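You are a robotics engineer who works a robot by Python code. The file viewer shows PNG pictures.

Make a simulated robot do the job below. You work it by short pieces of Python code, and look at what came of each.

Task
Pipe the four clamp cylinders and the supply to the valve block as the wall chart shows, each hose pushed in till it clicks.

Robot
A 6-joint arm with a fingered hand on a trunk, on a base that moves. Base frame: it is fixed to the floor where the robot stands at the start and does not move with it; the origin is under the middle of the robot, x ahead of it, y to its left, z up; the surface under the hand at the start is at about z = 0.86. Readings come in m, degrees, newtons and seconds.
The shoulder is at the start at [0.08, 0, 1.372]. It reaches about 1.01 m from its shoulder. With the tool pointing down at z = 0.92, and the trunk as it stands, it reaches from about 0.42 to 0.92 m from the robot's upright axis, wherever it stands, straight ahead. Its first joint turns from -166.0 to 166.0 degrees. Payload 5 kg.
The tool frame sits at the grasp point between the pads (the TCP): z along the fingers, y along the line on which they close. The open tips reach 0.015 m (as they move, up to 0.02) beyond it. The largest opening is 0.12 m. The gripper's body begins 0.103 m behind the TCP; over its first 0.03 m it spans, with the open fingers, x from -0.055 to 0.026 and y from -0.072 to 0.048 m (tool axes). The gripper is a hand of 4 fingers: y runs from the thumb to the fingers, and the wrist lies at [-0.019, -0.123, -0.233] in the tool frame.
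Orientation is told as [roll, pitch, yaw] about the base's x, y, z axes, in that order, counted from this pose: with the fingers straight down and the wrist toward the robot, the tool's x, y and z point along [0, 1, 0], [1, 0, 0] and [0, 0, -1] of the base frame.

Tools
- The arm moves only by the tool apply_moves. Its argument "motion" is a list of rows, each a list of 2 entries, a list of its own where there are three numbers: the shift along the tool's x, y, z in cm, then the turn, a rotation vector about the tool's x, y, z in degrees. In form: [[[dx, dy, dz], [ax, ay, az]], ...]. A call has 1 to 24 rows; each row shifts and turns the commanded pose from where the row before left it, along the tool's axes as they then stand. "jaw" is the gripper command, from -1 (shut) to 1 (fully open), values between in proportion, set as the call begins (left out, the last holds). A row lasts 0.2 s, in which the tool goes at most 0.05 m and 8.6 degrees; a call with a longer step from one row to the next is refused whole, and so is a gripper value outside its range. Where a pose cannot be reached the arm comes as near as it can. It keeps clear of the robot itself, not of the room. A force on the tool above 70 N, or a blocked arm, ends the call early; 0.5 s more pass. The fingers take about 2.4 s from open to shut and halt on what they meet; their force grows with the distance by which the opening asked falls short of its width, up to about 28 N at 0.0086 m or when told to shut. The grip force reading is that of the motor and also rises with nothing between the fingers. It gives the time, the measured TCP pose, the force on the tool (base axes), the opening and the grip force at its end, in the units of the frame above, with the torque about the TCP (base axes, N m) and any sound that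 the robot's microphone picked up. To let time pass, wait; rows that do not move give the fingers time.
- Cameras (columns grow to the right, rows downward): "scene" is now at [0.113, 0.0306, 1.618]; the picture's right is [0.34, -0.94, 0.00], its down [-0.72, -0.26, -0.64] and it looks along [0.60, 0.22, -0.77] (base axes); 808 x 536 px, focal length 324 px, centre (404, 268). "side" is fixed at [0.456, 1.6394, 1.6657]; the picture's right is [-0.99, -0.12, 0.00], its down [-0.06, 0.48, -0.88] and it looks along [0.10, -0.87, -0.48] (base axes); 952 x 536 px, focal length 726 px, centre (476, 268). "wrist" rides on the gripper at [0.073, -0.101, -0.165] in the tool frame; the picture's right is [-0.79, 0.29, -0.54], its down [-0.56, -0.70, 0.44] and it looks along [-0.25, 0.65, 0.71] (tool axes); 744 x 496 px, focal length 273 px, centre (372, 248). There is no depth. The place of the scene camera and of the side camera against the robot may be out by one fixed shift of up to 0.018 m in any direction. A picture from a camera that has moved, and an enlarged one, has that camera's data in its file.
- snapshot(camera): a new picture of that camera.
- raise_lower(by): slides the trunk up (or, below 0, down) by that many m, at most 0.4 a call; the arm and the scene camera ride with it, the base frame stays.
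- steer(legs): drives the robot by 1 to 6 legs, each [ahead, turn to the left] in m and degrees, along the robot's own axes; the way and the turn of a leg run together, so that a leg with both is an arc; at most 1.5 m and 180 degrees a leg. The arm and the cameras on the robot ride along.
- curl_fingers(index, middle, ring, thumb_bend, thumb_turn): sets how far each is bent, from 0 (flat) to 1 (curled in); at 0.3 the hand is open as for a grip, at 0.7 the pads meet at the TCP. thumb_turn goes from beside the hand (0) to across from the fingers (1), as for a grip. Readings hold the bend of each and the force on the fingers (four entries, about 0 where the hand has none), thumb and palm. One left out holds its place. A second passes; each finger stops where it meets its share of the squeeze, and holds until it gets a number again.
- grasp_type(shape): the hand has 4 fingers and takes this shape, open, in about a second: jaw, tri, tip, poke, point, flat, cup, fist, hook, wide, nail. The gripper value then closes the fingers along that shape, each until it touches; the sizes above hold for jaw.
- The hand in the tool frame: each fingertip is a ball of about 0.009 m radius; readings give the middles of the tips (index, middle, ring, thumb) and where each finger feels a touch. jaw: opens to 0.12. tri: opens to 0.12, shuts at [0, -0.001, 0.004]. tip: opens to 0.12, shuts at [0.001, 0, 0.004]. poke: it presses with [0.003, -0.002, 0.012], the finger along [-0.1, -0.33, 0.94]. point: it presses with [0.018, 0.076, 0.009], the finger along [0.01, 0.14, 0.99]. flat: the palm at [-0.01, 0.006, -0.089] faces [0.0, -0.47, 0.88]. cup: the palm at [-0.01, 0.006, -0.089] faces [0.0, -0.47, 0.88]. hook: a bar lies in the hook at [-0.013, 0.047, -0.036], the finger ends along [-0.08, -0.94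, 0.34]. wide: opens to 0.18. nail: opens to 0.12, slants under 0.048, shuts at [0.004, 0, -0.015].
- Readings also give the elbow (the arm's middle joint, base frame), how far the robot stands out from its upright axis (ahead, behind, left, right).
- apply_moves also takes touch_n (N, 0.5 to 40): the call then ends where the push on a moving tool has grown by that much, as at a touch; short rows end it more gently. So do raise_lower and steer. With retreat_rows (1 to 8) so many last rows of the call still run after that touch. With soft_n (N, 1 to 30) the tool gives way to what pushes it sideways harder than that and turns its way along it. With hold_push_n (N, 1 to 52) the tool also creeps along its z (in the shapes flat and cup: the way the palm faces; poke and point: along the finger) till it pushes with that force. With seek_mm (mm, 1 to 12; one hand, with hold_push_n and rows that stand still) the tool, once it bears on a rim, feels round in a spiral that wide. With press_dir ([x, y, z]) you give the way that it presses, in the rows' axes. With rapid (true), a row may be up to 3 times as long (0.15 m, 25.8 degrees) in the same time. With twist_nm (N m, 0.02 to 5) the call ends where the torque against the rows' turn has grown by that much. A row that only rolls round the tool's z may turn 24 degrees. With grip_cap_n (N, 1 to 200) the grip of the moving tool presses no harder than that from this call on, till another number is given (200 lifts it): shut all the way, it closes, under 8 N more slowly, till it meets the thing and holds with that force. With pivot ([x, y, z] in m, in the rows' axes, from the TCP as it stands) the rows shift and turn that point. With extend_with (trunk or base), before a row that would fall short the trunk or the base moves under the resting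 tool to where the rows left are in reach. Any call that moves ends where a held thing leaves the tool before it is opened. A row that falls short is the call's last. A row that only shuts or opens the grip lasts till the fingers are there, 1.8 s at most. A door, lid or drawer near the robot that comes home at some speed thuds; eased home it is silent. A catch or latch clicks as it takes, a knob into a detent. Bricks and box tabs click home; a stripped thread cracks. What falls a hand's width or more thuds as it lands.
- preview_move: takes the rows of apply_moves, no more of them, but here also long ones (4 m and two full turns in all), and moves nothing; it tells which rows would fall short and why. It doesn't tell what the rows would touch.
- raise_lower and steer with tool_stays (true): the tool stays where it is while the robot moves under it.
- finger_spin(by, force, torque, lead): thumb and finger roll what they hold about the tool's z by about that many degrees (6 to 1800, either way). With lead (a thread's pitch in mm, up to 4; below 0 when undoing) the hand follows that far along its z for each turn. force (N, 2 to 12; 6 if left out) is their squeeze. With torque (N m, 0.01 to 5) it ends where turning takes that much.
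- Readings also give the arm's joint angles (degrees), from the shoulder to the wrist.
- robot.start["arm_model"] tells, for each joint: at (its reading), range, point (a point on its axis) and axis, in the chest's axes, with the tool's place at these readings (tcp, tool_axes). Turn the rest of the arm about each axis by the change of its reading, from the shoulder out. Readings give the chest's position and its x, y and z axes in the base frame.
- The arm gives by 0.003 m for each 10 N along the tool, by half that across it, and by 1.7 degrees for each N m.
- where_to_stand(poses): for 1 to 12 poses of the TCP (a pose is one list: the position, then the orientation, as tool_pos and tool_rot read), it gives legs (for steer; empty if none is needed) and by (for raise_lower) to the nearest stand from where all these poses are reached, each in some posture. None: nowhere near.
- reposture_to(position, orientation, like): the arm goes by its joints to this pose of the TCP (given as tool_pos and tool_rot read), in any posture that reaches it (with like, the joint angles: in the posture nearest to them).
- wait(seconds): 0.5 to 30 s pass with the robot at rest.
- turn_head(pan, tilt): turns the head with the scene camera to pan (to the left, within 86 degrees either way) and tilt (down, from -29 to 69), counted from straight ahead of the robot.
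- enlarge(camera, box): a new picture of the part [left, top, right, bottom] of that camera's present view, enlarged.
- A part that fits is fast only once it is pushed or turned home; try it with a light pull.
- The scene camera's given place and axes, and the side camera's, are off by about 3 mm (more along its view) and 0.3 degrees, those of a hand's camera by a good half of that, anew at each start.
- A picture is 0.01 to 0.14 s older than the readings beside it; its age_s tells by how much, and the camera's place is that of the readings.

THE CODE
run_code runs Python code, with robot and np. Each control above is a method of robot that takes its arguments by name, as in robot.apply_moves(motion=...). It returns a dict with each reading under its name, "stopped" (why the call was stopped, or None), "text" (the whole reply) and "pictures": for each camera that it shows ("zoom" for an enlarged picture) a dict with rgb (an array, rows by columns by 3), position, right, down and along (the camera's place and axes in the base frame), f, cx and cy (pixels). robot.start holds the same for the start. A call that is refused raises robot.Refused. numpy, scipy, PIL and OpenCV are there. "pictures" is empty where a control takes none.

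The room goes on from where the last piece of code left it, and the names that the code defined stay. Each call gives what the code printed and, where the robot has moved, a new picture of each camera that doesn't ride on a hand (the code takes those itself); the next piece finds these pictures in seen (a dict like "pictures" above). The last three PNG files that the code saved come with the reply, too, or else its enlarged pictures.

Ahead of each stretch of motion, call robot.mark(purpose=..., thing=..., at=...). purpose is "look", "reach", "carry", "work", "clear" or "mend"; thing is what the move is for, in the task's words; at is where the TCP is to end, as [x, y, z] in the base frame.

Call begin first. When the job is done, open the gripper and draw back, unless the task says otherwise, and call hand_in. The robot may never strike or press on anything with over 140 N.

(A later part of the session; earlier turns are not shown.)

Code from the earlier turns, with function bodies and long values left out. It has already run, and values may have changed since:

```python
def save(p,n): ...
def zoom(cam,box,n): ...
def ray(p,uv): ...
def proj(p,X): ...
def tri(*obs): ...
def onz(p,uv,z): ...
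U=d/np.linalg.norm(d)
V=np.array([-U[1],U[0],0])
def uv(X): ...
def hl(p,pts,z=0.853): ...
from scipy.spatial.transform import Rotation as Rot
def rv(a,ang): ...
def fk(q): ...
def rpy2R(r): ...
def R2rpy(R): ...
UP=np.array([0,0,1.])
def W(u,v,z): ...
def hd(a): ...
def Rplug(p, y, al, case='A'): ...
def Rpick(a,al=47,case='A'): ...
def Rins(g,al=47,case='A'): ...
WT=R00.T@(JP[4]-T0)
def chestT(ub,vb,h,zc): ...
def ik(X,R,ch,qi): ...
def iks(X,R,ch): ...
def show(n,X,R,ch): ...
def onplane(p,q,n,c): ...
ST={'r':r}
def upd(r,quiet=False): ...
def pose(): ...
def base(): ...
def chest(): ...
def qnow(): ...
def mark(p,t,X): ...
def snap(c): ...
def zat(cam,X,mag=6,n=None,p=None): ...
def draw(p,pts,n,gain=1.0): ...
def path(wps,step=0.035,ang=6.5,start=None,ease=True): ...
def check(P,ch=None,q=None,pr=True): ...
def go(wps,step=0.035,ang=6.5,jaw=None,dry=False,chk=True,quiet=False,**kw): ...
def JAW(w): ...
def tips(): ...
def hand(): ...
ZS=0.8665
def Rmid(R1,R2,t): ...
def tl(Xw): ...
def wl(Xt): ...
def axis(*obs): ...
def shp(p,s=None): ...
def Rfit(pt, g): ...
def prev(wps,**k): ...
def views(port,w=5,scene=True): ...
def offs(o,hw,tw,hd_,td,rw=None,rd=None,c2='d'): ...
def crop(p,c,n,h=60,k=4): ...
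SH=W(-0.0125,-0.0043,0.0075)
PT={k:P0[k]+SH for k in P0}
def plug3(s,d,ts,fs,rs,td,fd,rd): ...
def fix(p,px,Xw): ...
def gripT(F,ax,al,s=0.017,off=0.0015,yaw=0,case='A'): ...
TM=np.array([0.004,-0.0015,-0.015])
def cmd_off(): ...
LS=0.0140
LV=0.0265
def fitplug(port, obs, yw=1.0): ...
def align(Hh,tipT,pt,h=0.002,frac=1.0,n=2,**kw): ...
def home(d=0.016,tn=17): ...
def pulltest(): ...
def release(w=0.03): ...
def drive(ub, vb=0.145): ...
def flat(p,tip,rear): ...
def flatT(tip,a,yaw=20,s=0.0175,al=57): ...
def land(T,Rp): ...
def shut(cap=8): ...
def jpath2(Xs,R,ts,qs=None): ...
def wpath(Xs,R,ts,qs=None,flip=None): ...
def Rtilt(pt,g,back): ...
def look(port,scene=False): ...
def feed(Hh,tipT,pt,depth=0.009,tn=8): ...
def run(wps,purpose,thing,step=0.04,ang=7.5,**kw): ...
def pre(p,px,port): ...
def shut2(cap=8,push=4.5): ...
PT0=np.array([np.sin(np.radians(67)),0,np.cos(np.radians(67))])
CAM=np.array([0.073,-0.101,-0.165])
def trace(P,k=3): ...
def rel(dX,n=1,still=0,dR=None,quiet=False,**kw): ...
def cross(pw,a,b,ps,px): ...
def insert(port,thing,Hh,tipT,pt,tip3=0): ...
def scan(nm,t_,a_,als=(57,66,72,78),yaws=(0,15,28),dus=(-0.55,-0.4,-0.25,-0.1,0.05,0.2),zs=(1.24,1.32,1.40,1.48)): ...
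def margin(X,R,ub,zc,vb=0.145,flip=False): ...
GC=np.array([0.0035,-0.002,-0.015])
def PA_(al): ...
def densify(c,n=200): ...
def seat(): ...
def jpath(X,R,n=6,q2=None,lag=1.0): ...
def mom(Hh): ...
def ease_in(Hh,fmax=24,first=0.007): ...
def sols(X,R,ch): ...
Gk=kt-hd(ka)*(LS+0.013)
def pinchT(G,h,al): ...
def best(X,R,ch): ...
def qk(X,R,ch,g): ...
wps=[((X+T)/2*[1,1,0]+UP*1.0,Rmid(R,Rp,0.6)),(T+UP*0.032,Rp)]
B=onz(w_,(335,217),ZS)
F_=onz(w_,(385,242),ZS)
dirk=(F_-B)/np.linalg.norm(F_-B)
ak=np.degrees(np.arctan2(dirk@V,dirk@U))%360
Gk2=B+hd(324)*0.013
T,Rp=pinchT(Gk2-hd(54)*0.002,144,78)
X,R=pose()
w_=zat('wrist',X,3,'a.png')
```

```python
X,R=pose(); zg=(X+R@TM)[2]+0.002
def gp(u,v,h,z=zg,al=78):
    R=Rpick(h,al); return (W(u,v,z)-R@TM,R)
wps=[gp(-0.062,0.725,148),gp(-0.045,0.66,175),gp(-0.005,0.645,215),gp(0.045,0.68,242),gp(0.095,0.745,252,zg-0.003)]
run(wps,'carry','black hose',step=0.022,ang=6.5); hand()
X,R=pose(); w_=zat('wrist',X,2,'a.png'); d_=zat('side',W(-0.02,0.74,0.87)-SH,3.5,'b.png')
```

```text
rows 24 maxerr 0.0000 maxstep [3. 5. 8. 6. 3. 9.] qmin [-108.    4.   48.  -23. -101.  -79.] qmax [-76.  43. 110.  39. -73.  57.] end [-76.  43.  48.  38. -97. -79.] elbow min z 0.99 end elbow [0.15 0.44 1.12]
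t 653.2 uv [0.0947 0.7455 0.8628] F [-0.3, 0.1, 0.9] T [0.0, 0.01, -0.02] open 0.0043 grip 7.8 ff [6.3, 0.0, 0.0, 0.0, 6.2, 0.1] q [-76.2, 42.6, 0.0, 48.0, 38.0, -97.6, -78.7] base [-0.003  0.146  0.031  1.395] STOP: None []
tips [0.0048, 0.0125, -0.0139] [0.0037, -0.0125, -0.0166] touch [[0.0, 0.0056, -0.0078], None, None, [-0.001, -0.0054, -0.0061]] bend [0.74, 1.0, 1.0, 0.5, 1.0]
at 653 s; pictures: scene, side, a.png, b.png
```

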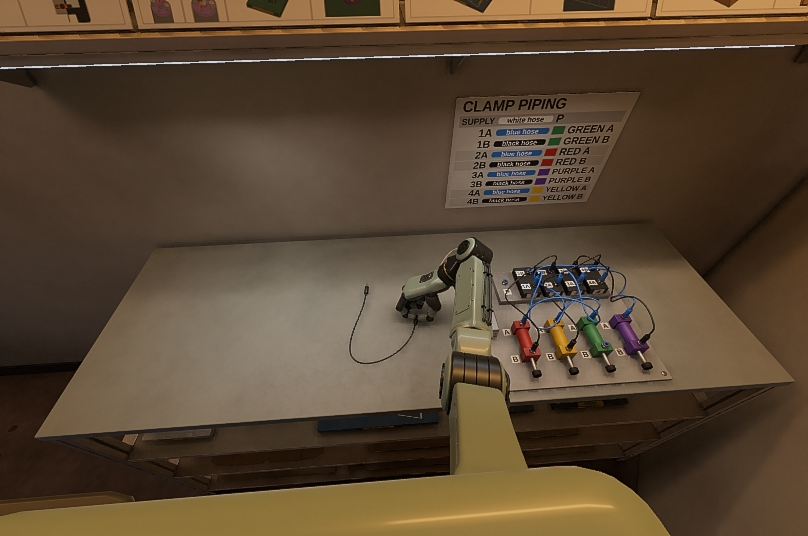

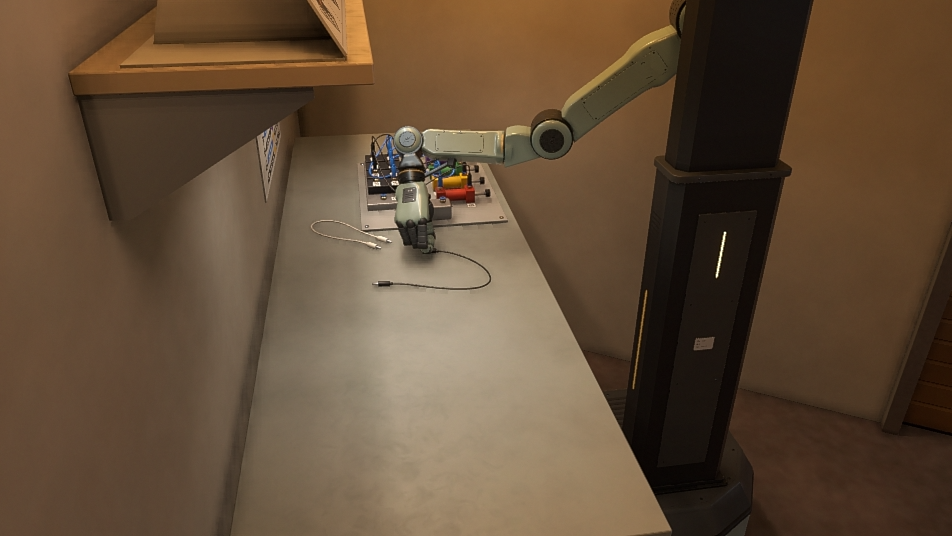

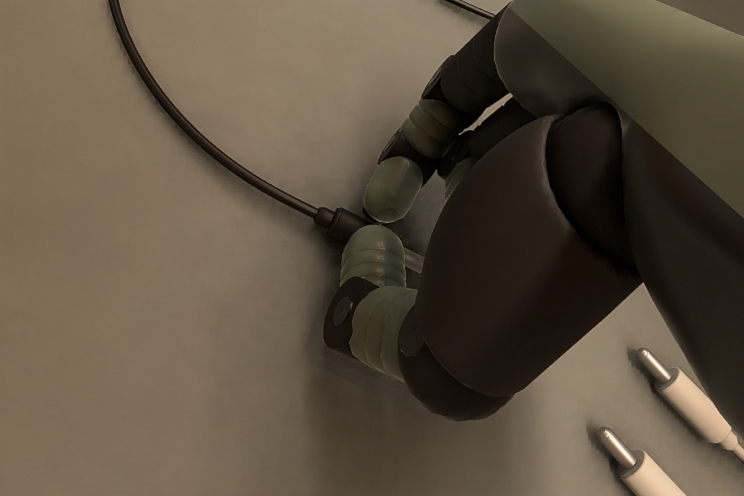

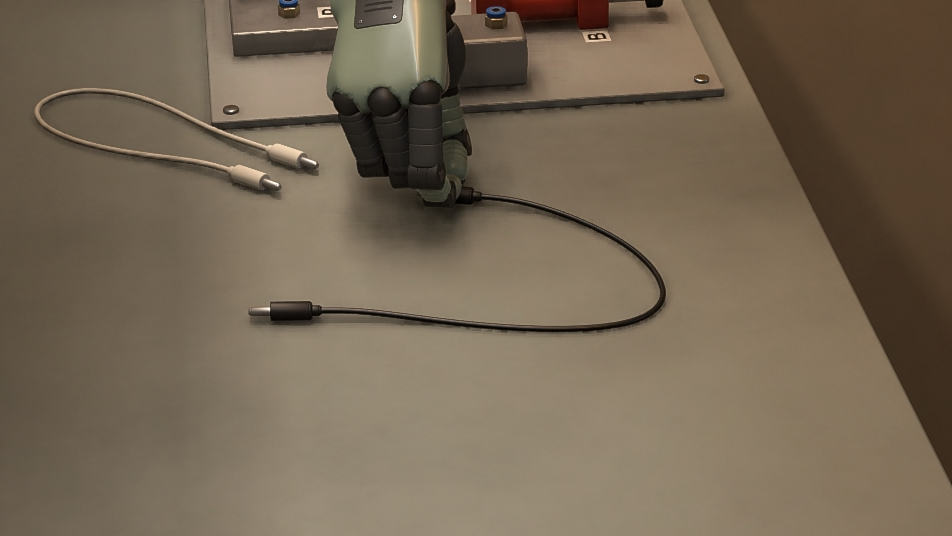

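```python
X,R=pose(); mark('clear','black hose',X+UP*0.04)
rel(-UP*0.001,1,jaw=JAW(0.028),quiet=True)
if ST['r']['opening']<0.02: rel([0,0,0],1,jaw=JAW(0.028),quiet=True)
rel(UP*0.035,2)
d_=zat('side',W(0.02,0.78,0.87)-SH,5,'b.png'); s_=zat('scene',W(0.02,0.78,0.87)-SH,6,'c.png'); w_=zat('wrist',X,2.5,'a.png')
```

```text
t 655.4 uv [0.0927 0.7469 0.8979] F [-0.1, 0.2, 0.0] T [0.0, 0.0, -0.05] open 0.0273 grip 0.1 ff [0.1, 0.0, 0.0, 0.1, 0.1, 0.1] q [-76.2, 42.2, 0.0, 54.6, 38.6, -102.2, -74.8] base [-0.003  0.146  0.031  1.395] STOP: None []
at 655 s; pictures: scene, side, b.png, c.png, a.png
```

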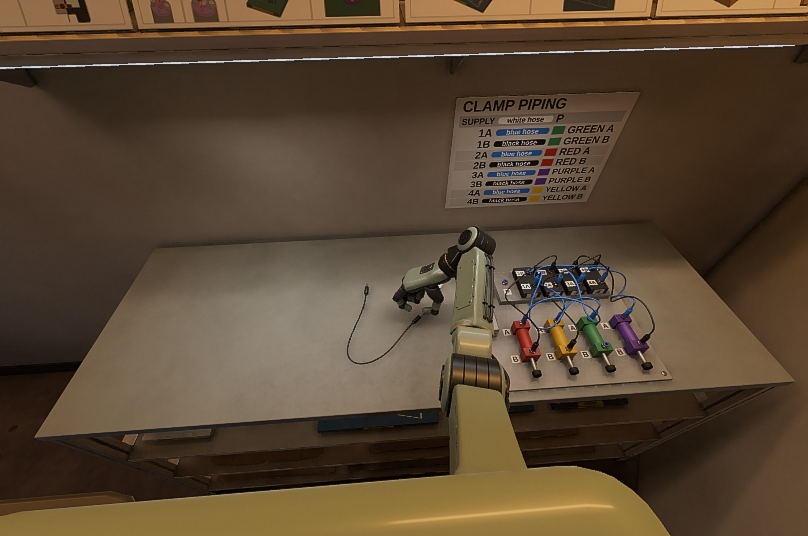

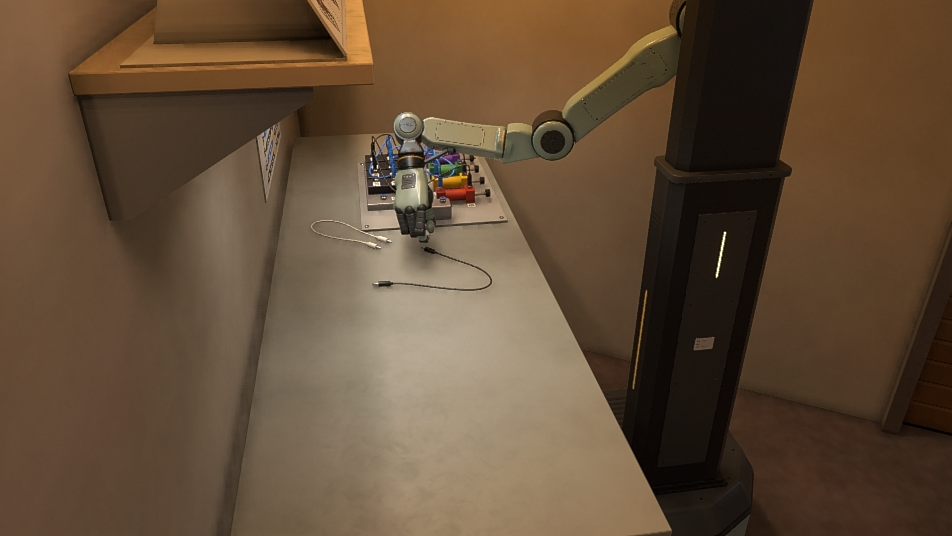

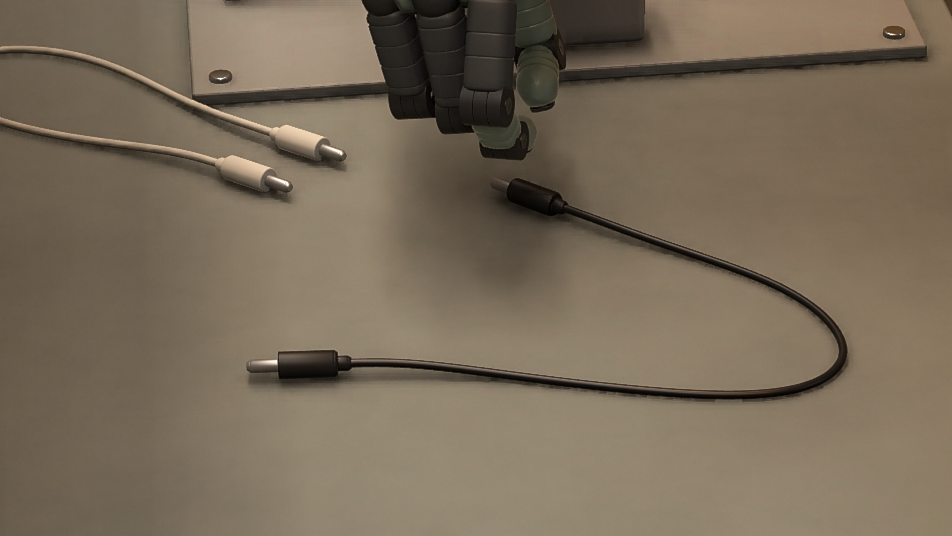

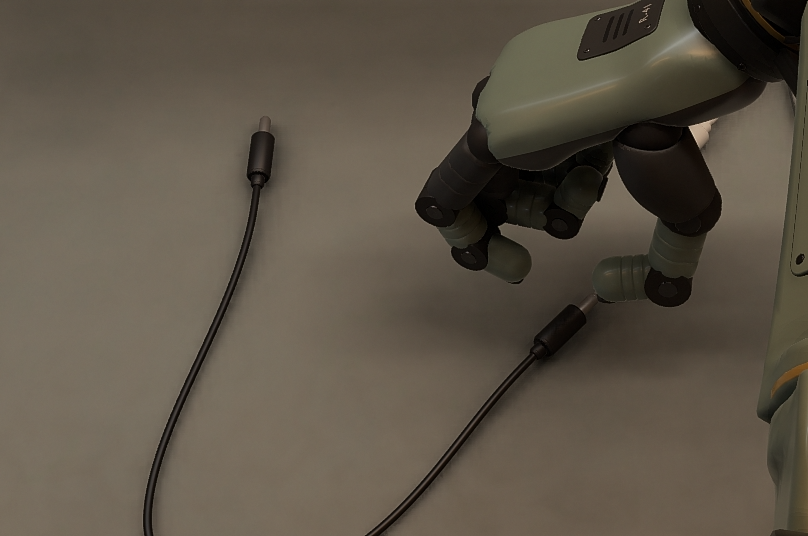

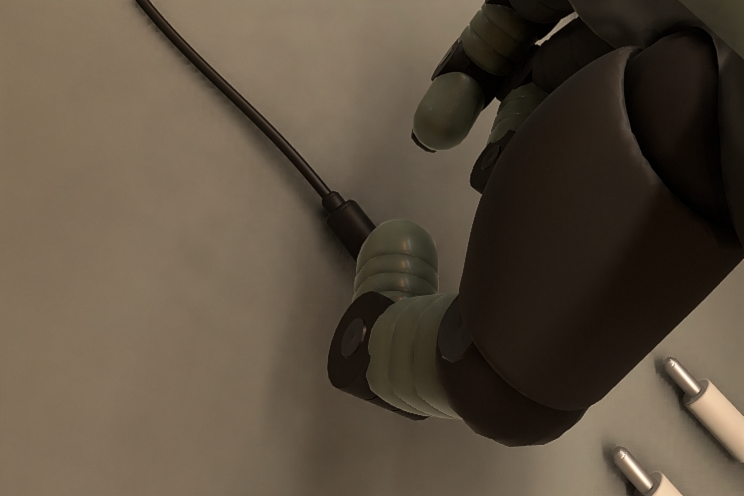

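```python
tA,aA=flat(shp(d_),(247,366),(338,364)); tB,aB=flat(shp(d_),(490,183),(557,204))
flat(shp(s_),(266,117),(258,178)); flat(shp(s_),(596,297),(541,347))
ch=chest()
for nm,t_,a_ in (('A',tA,aA),('B',tB,aB)):
    for yaw,al in ((14,57),(20,57),(20,62)):
        T,Rp=flatT(t_,a_,yaw,0.013,al); print(nm,yaw,al,qk(T,Rp,ch,(-50,-90,120)),uv(T+Rp@WT).round(3))
```

```text
tip [-0.0486  0.8883  0.8665] len 0.0401 dir 83.1
tip [0.1103 0.7648 0.8665] len 0.0402 dir 47.3
tip [-0.0482  0.8832  0.8665] len 0.0403 dir 84.6
tip [0.1127 0.7589 0.8665] len 0.0394 dir 42.3
A 14 57 (28, [-112, 36, 53, -46, -74, 124]) [-0.155  0.709  1.041]
A 20 57 (36, [-111, 33, 58, -44, -71, 117]) [-0.139  0.699  1.041]
A 20 62 (32, [-111, 36, 55, -42, -74, 114]) [-0.142  0.714  1.053]
B 14 57 (15, [-106, 27, 69, -48, -100, 140]) [-0.081  0.682  1.041]
B 20 57 (18, [-106, 23, 74, -48, -97, 134]) [-0.073  0.664  1.041]
B 20 62 (15, [-105, 25, 73, -46, -100, 130]) [-0.068  0.678  1.053]
at 655 s; pictures: none, as the robot has not moved
```

```python
T,Rp=flatT(tA,aA+0.7,18,0.013,57); X,R=pose()
wps=[(X*0.67+T*0.33+UP*0.03,Rpick(202,71)),(X*0.33+T*0.67+UP*0.04,Rpick(152,64)),(T+UP*0.03,Rp)]
run(wps,'reach','black hose',ang=8.0)
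w_=zat('wrist',tA-hd(aA)*0.015,4,'a.png')
```

```text
rows 21 maxerr 0.0000 maxstep [ 3.  3.  6.  8.  4. 12.] qmin [-112.   21.   54.  -44. -102.  -75.] qmax [-76.  42.  89.  40. -65. 115.] end [-112.   33.   63.  -44.  -75.  115.] elbow min z 1.03 end elbow [-0.02  0.38  1.08]
t 660.6 uv [-0.0496  0.8651  0.8858] F [0.5, 0.8, -0.1] T [0.01, 0.0, -0.01] open 0.0273 grip 0.1 ff [0.0, 0.0, 0.0, 0.0, 0.0, 0.0] q [-111.4, 32.6, 0.0, 63.5, -43.2, -75.0, 114.4] base [-0.003  0.146  0.031  1.395] STOP: None []
at 661 s; pictures: scene, side, a.png
```

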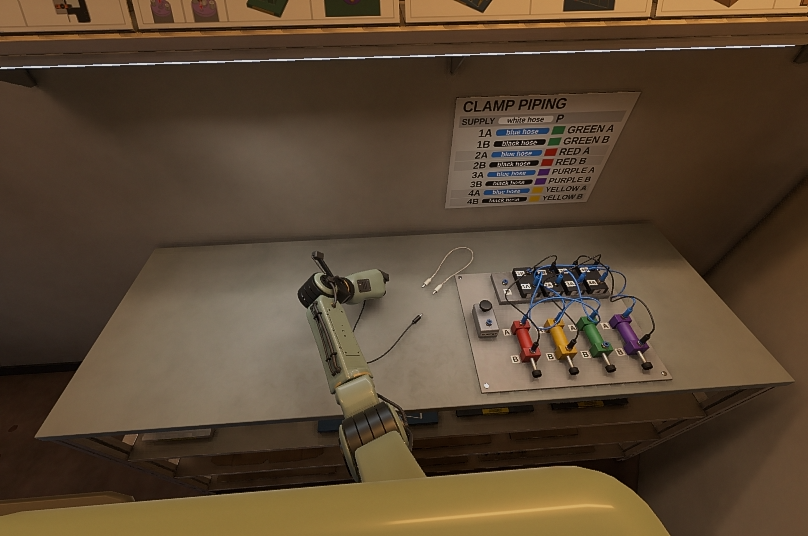

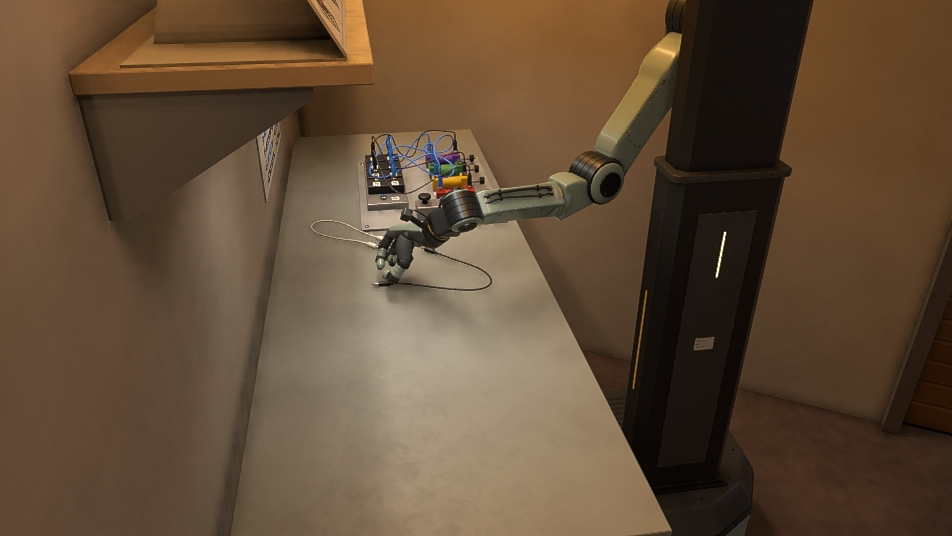

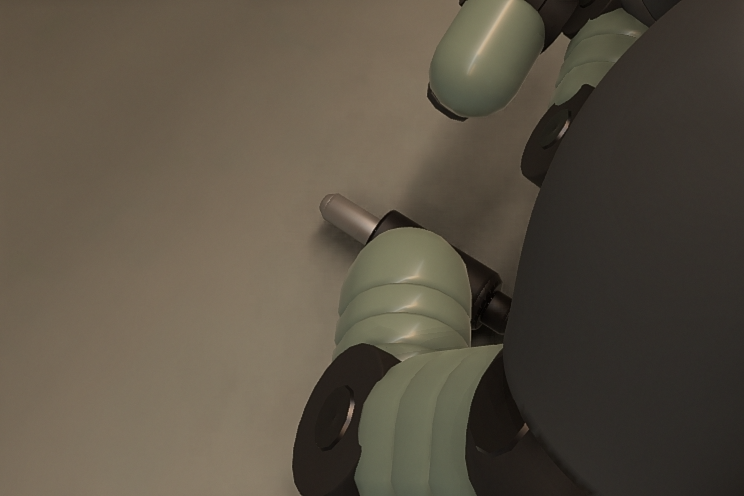

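```python
tp,a=flat(w_,(324,200),(488,304))
T,Rp=flatT(tp,a,18,0.0145,57); mark('reach','black hose',T)
land(T,Rp); shut2(); w_=zat('wrist',tp-hd(a)*0.02,4,'a.png')
```

```text
tip [-0.0458  0.8877  0.8665] len 0.0401 dir 84.5
t 663.1 uv [-0.0485  0.8648  0.8573] F [-0.6, 0.2, 0.5] T [-0.02, 0.02, 0.02] open 0.0273 grip 0.0 ff [0.1, 0.0, 0.7, 0.0, 0.2, 0.0] q [-111.5, 32.9, 0.0, 57.9, -44.8, -71.4, 118.2] base [-0.003  0.146  0.031  1.395] STOP: None []
tips [0.0042, 0.0227, -0.0146] [0.0036, -0.024, -0.0166] touch [None, None, [-0.0441, 0.0292, -0.0328], [-0.0027, -0.0266, -0.0068]] bend [0.71, 0.93, 0.95, 0.48, 1.0]
[array([-0.0254,  0.8652,  0.8719]), array([-0.0708,  0.8539,  0.8731])]
tips [0.0065, 0.0125, -0.0149] [0.0025, -0.0156, -0.0164] touch [[0.0071, 0.0051, -0.0098], None, [-0.0432, 0.0278, -0.0341], [-0.0015, -0.0123, -0.0133]] bend [0.74, 0.95, 0.97, 0.48, 1.0]
t 666.6 uv [-0.0493  0.8644  0.8551] F [0.2, 1.5, 4.4] T [-0.06, 0.08, 0.03] open 0.006 grip 7.4 ff [6.5, 0.1, 0.8, 0.1, 8.8, 0.0] q [-111.5, 33.0, 0.0, 57.6, -44.7, -71.3, 118.3] base [-0.003  0.146  0.031  1.396] STOP: None []
tips [0.0056, 0.0099, -0.0151] [0.0024, -0.015, -0.0173] touch [[0.0058, 0.0043, -0.012], None, [-0.0432, 0.0242, -0.0336], [0.002, -0.0104, -0.0131]] bend [0.75, 0.98, 1.0, 0.48, 1.0]
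[array([-0.0389,  0.8631,  0.8708]), array([-0.0625,  0.8541,  0.8709])]
at 667 s; pictures: scene, side, a.png
```

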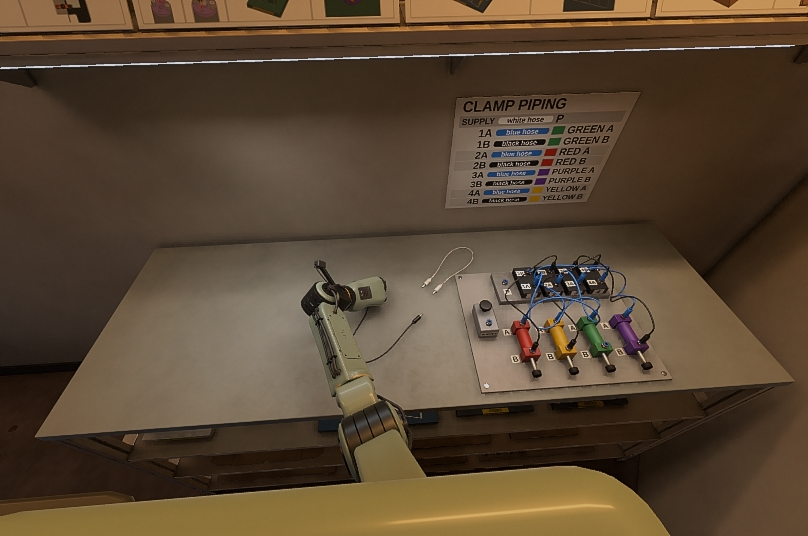

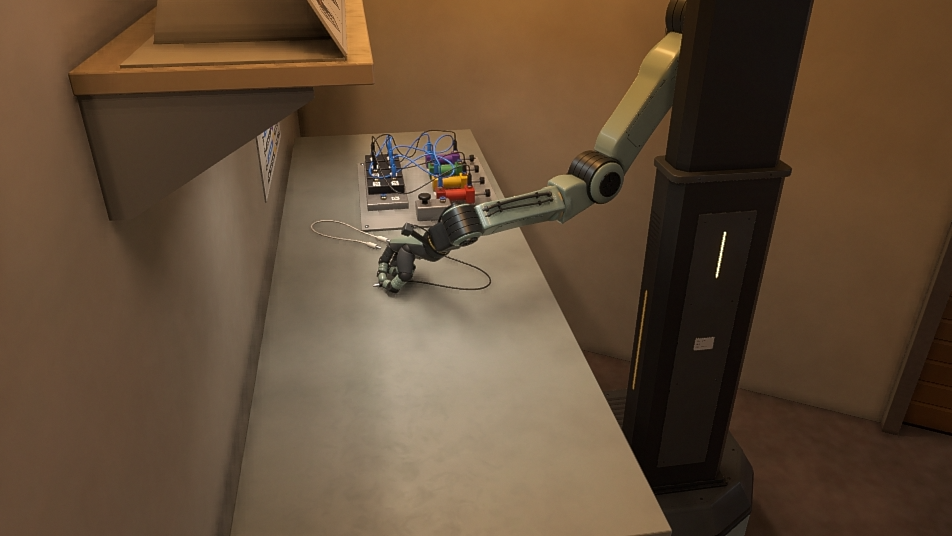

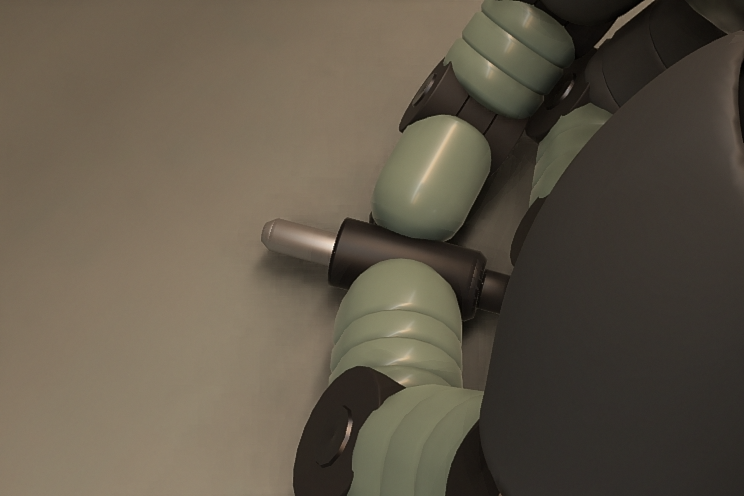

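```python
X,R=pose()
Rc=Rfit(PT0,92)
Xs=[X+UP*0.045,W(-0.035,0.835,1.0),W(0.0,0.80,1.11),W(0.04,0.79,1.21),W(0.075,0.83,1.28),W(0.09,0.90,1.31)]
wps=wpath(Xs,Rc,[0.02,0.2,0.42,0.64,0.85,1],qs=np.array([0,0,0,50,-70,-130.]))
P=go(wps,dry=True,step=0.04,ang=8); trace(P,2)
print(robot.preview_move(motion=[[(P[i][1].T@(P[j][0]-P[i][0])*100).round(3).tolist(),Rot.from_matrix(P[i][1].T@P[j][1]).as_rotvec(degrees=True).round(3).tolist()] for i,j in zip(range(0,len(P)-2,2),range(2,len(P),2))])['text'][:300])
```

```text
to [ -76.   51.   93.   52.  -86. -105.]
rows 26 maxerr 0.0000 maxstep [ 2.  4. 10.  6.  1. 13.] qmin [-111.   21.   57.  -45.  -86. -105.] qmax [-76.  51. 123.  52. -71. 119.] end [ -76.   51.   93.   52.  -86. -105.] elbow min z 1.03 end elbow [0.16 0.47 1.17]
[-0.049  0.864  0.855] wrist [-0.14   0.699  1.04 ] cam [-0.143  0.816  1.033] plug [-0.21  0.96  0.17]
[-0.049  0.864  0.898] wrist [-0.127  0.682  1.073] cam [-0.134  0.798  1.075] plug [-0.23  0.94  0.25]
[-0.042  0.848  0.966] wrist [-0.081  0.652  1.138] cam [-0.118  0.763  1.138] plug [-0.48  0.85  0.22]
[-0.03   0.828  1.021] wrist [-0.037  0.625  1.19 ] cam [-0.1    0.723  1.185] plug [-0.7   0.7   0.17]
[-0.016  0.811  1.068] wrist [-0.002  0.601  1.228] cam [-0.084  0.683  1.216] plug [-0.85  0.52  0.07]
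[-0.    0.8   1.11] wrist [0.036 0.588 1.264] cam [-0.059  0.652  1.242] plug [-0.95  0.32 -0.05]
[0.015 0.796 1.147] wrist [0.058 0.578 1.29 ] cam [-0.041  0.628  1.254] plug [-0.96  0.17 -0.22]
[0.029 0.792 1.182] wrist [0.082 0.57  1.314] cam [-0.015  0.607  1.262] plug [-0.92  0.04 -0.39]
[0.041 0.79  1.212] wrist [0.106 0.566 1.337] cam [0.014 0.593 1.268] plug [-0.82 -0.07 -0.57]
[0.054 0.796 1.239] wrist [0.127 0.571 1.356] cam [0.048 0.592 1.272] plug [-0.67 -0.11 -0.73]
[0.067 0.813 1.264] wrist [0.151 0.588 1.374] cam [0.088 0.607 1.278] plug [-0.49 -0.12 -0.87]
[0.077 0.836 1.284] wrist [0.174 0.614 1.391] cam [0.127 0.635 1.286] plug [-0.29 -0.09 -0.95]
[0.086 0.874 1.302] wrist [0.205 0.664 1.409] cam [0.173 0.687 1.298] plug [-0.1  -0.04 -0.99]
[0.09 0.9  1.31] wrist [0.22  0.698 1.419] cam [0.197 0.723 1.307] plug [ 0.  0. -1.]
[0.09 0.9  1.31] wrist [0.22  0.698 1.419] cam [0.197 0.723 1.307] plug [ 0.  0. -1.]
every row is in reach
fingertips at the last pose, as now bent (base frame): [[0.871, 0.168, 1.309], [0.838, 0.142, 1.344], [0.84, 0.139, 1.368], [0.879, 0.144, 1.312]]
at 667 s; pictures: scene, side
```

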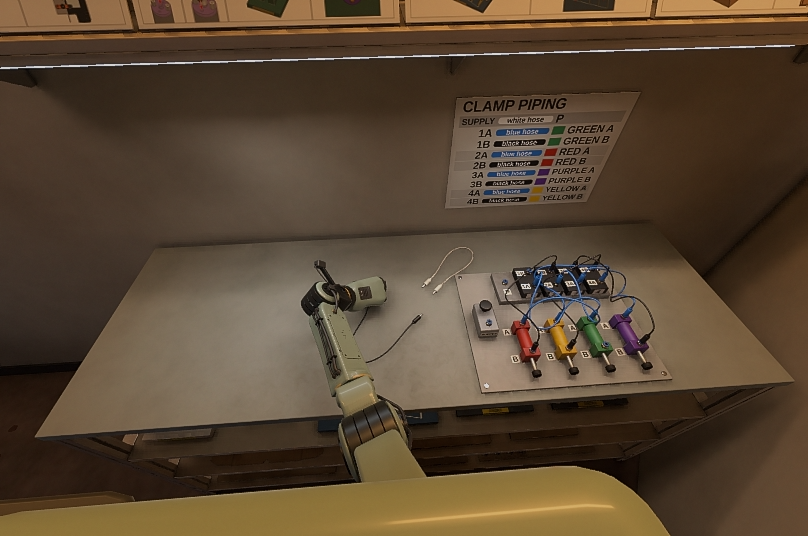

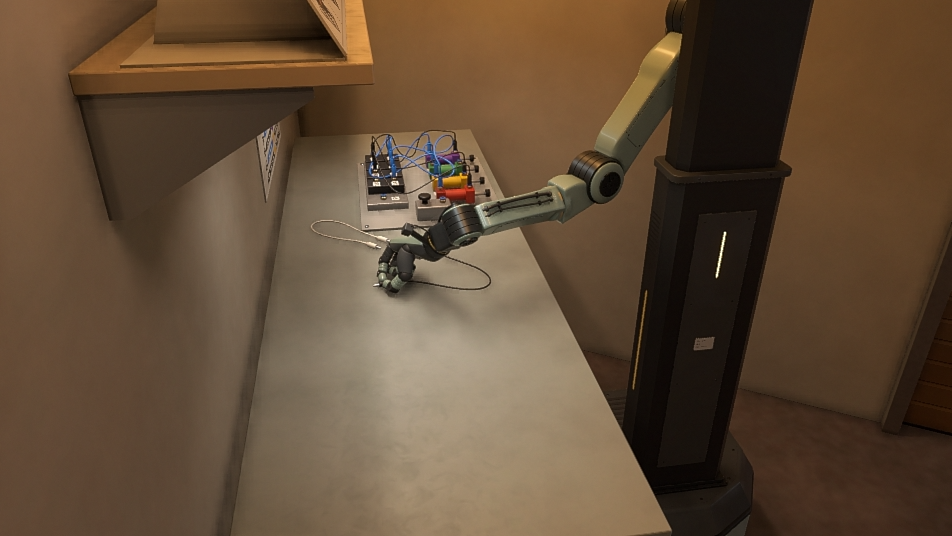

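```python
mark('carry','black hose',W(0.05,0.925,1.315))
rel(UP*0.004,1,grip_cap_n=200,jaw=-1.0,quiet=True)
X,R=pose()
Xs=[X+UP*0.045,W(-0.035,0.835,1.0),W(-0.005,0.80,1.11),W(0.025,0.79,1.21),W(0.045,0.835,1.285),W(0.05,0.925,1.315)]
wps=wpath(Xs,Rc,[0.02,0.2,0.42,0.64,0.85,1],qs=np.array([0,0,0,50,-70,-130.]))
run(wps,'carry','black hose',step=0.035,ang=8); hand()
X,R=pose(); w_=zat('wrist',X+R@GC,3,'a.png'); s_=zat('scene',X-UP*0.15-SH,2.2,'b.png'); d_=zat('side',X-UP*0.22-SH,1.8,'c.png')
```

```text
to [ -80.   53.   90.   48.  -83. -104.]
rows 26 maxerr 0.0000 maxstep [ 2.  4.  9.  6.  1. 13.] qmin [-112.   21.   58.  -45.  -83. -104.] qmax [-80.  53. 124.  48. -72. 118.] end [ -80.   53.   90.   48.  -83. -104.] elbow min z 1.03 end elbow [0.14 0.49 1.18]
t 674.0 uv [0.0495 0.9254 1.3158] F [0.2, 0.8, -1.0] T [-0.04, 0.03, 0.0] open 0.0041 grip 12.4 ff [11.6, 0.0, 0.0, 0.0, 11.4, 0.0] q [-79.9, 52.7, 0.0, 89.4, 48.7, -83.5, -104.7] base [-0.003  0.146  0.031  1.395] STOP: None []
tips [0.0048, 0.0102, -0.0146] [0.0041, -0.0142, -0.0168] touch [[0.0047, 0.0042, -0.0111], None, None, [0.0026, -0.0059, -0.0118]] bend [0.75, 1.0, 1.0, 0.48, 1.0]
at 676 s; pictures: scene, side, a.png, b.png, c.png
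```

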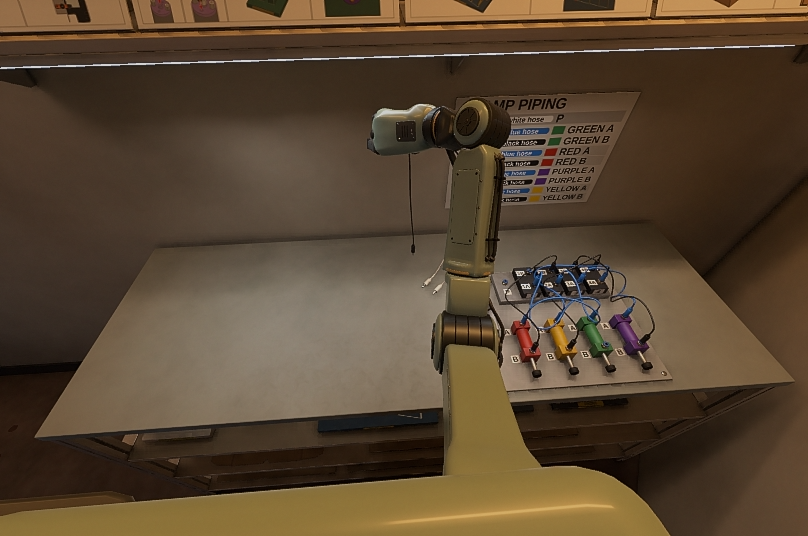

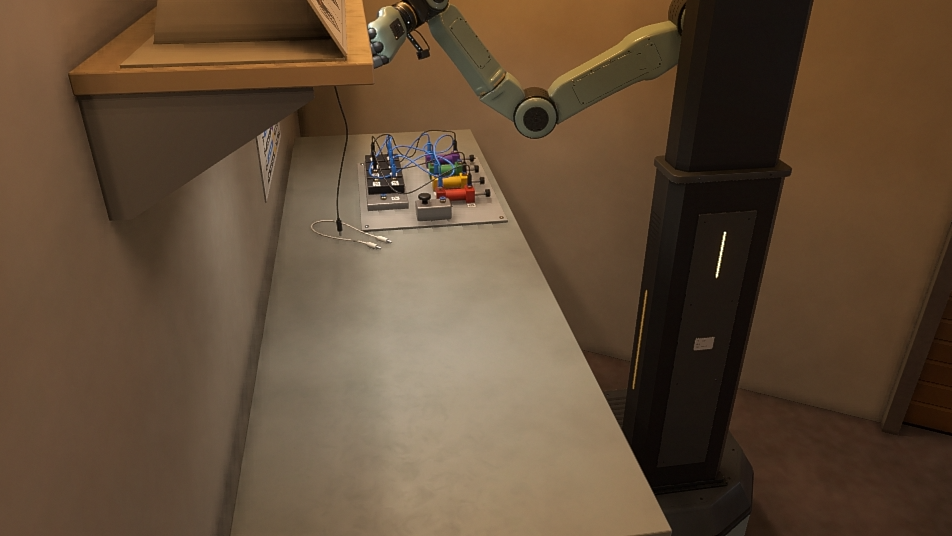

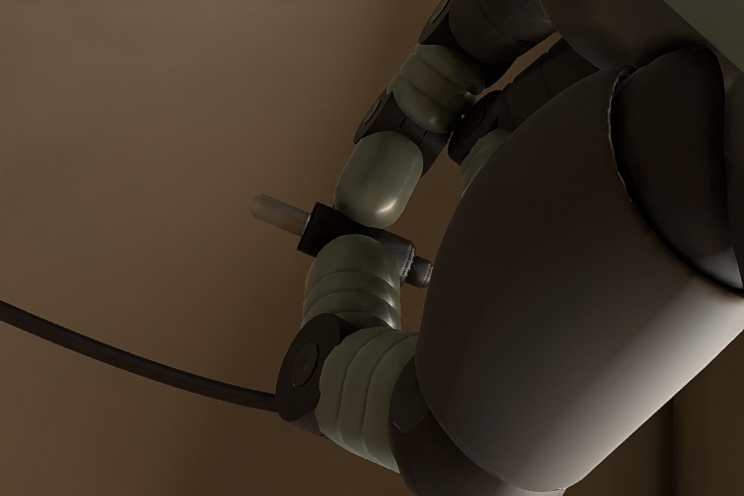

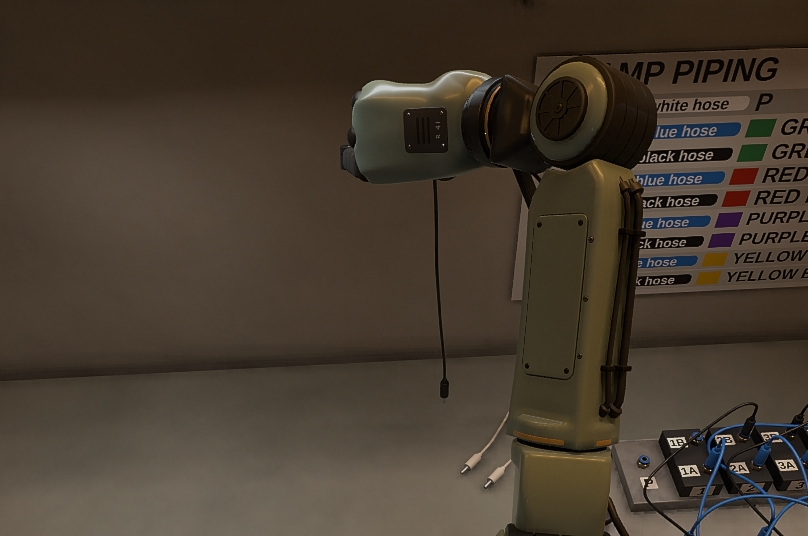

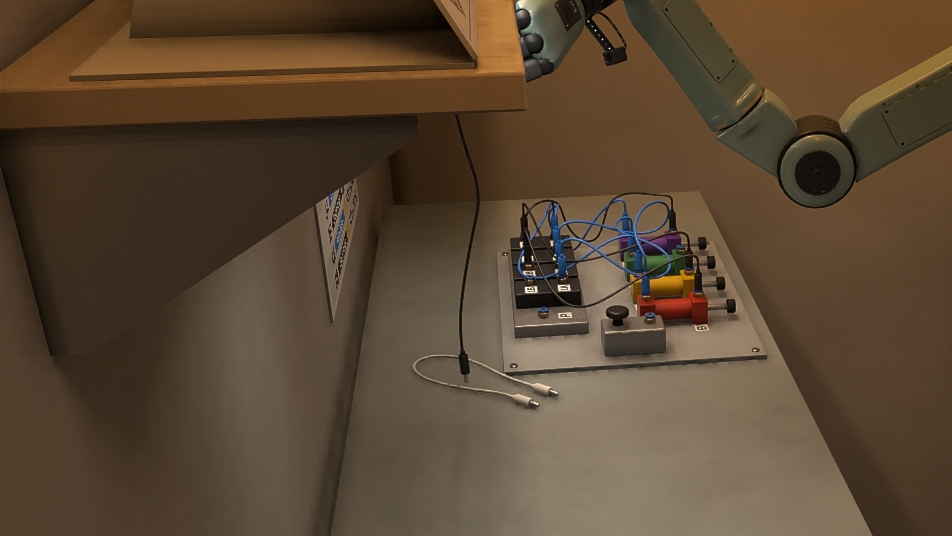

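```python
_,tipT,pt=fitplug(None,[(w_,0,None,{0:(251,203),LS:(309,227),LS+LV+0.005:(431,275)})])
E,e=tri((shp(s_),(446,404)),(shp(d_),(466,381))); print(uv(E),e,uv(E-pose()[0]))
if E[2]>0.89 and uv(E)[1]>0.935:
    mark('carry','black hose',W(0.41,0.925,1.315)); drive(0.365)
    X,R=pose(); s_=zat('scene',X-UP*0.3-SH,3,'b.png'); d_=zat('side',X-UP*0.3-SH,3,'c.png')
```

```text
tipT [ 0.0316 -0.0039 -0.0058] alpha 75.7 skew -3.7 sd [0.6 1.3 2.2 2.7 1.6] chi 2.3 grip from front 0.0149 off 0.0029
[0.1077 0.9509 0.9148] [3.2, 3.2] [ 0.0583  0.0254 -0.401 ]
t 678.8 uv [0.4194 0.9251 1.3147] F [0.1, 0.3, 0.2] T [-0.01, 0.02, 0.01] open 0.004 grip 12.4 ff [10.8, 0.0, 0.0, 0.0, 10.6, 0.0] q [-79.9, 52.6, 0.0, 89.5, 48.6, -83.5, -104.6] base [0.368 0.147 0.231 1.396] STOP: None []
at 680 s; pictures: scene, side, b.png, c.png
```

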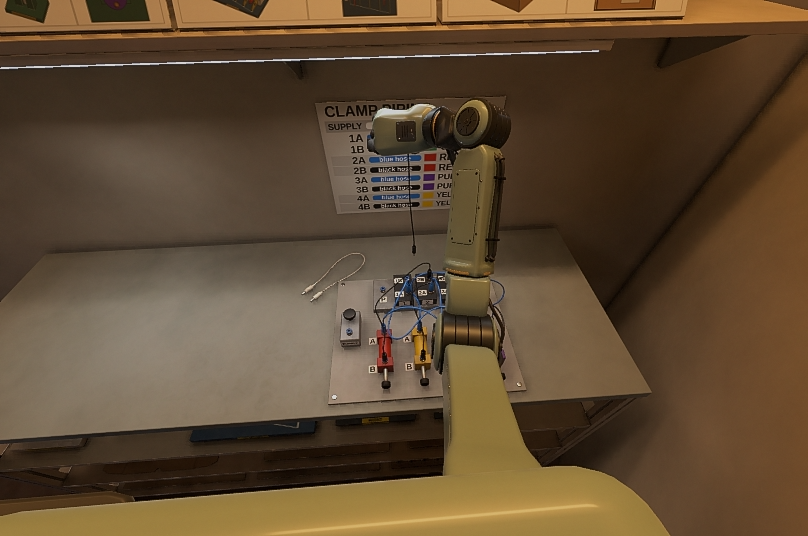

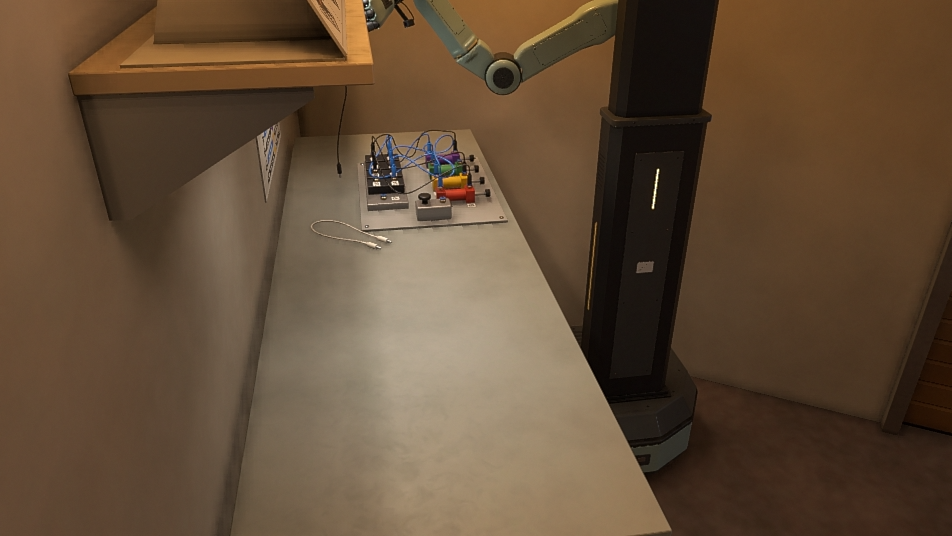

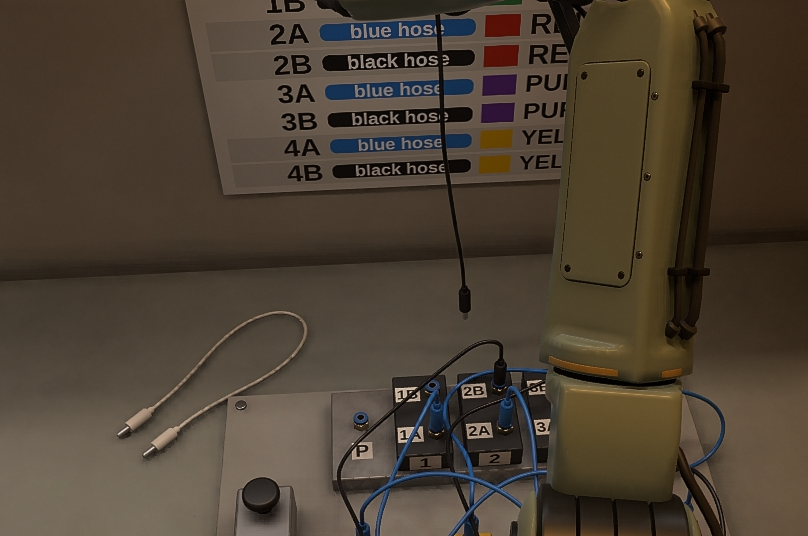

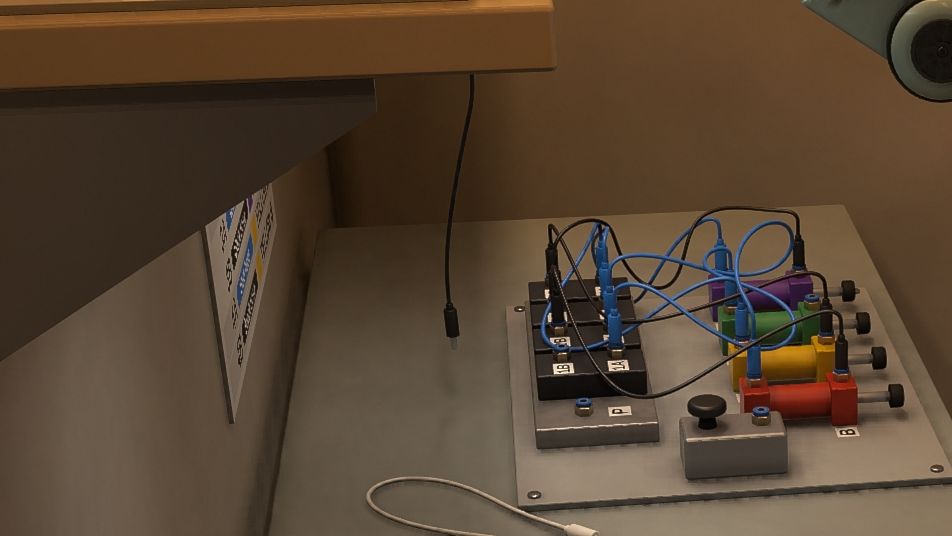

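```python
Ri=Rfit(PA_(72),94); Xi=PT['GB']+UP*0.027-Ri@tipT; X,R=pose()
wps=[(W(0.392,0.957,1.285),R),(W(0.395,0.95,1.252),R),(W(0.445,0.865,1.215),Rmid(R,Ri,0.3)),(W(0.51,0.75,1.15),Rmid(R,Ri,0.6)),(W(0.56,0.655,1.075),Ri),(Xi+UP*0.045+U*0.006,Ri),(Xi,Ri)]
print(uv(Xi),uv(Xi+Ri@CAM))
run(wps,'carry','black hose',step=0.028); hand()
s_=zat('scene',W(0.5,0.8,0.92)-SH,3.5,'c.png'); d_=zat('side',W(0.5,0.8,0.92)-SH,3.5,'b.png'); w_=zat('wrist',PT['GB']+UP*0.02,3,'a.png')
```

```text
[0.5524 0.619  0.9733] [0.6656 0.447  0.9549]
rows 23 maxerr 0.0000 maxstep [3. 3. 5. 2. 3. 4.] qmin [ -83.   -2.   83.   47.  -93. -149.] qmax [ -47.   53.  118.   75.  -76. -105.] end [ -48.   -2.  111.   75.  -90. -149.] elbow min z 0.99 end elbow [0.47 0.17 0.99]
t 687.0 uv [0.5514 0.6204 0.9741] F [-0.2, 0.1, -0.2] T [-0.02, -0.01, 0.02] open 0.0026 grip 11.9 ff [13.2, 0.0, 0.1, 0.0, 13.4, 0.0] q [-47.8, -1.5, 0.0, 111.0, 74.8, -89.8, -148.6] base [0.368 0.147 0.231 1.396] STOP: None []
tips [0.0044, 0.0091, -0.0137] [0.0026, -0.0138, -0.0161] touch [[0.0025, 0.0024, -0.0086], None, None, [0.0007, -0.0079, -0.0105]] bend [0.75, 1.0, 1.0, 0.48, 1.0]
at 687 s; pictures: scene, side, c.png, b.png, a.png
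```

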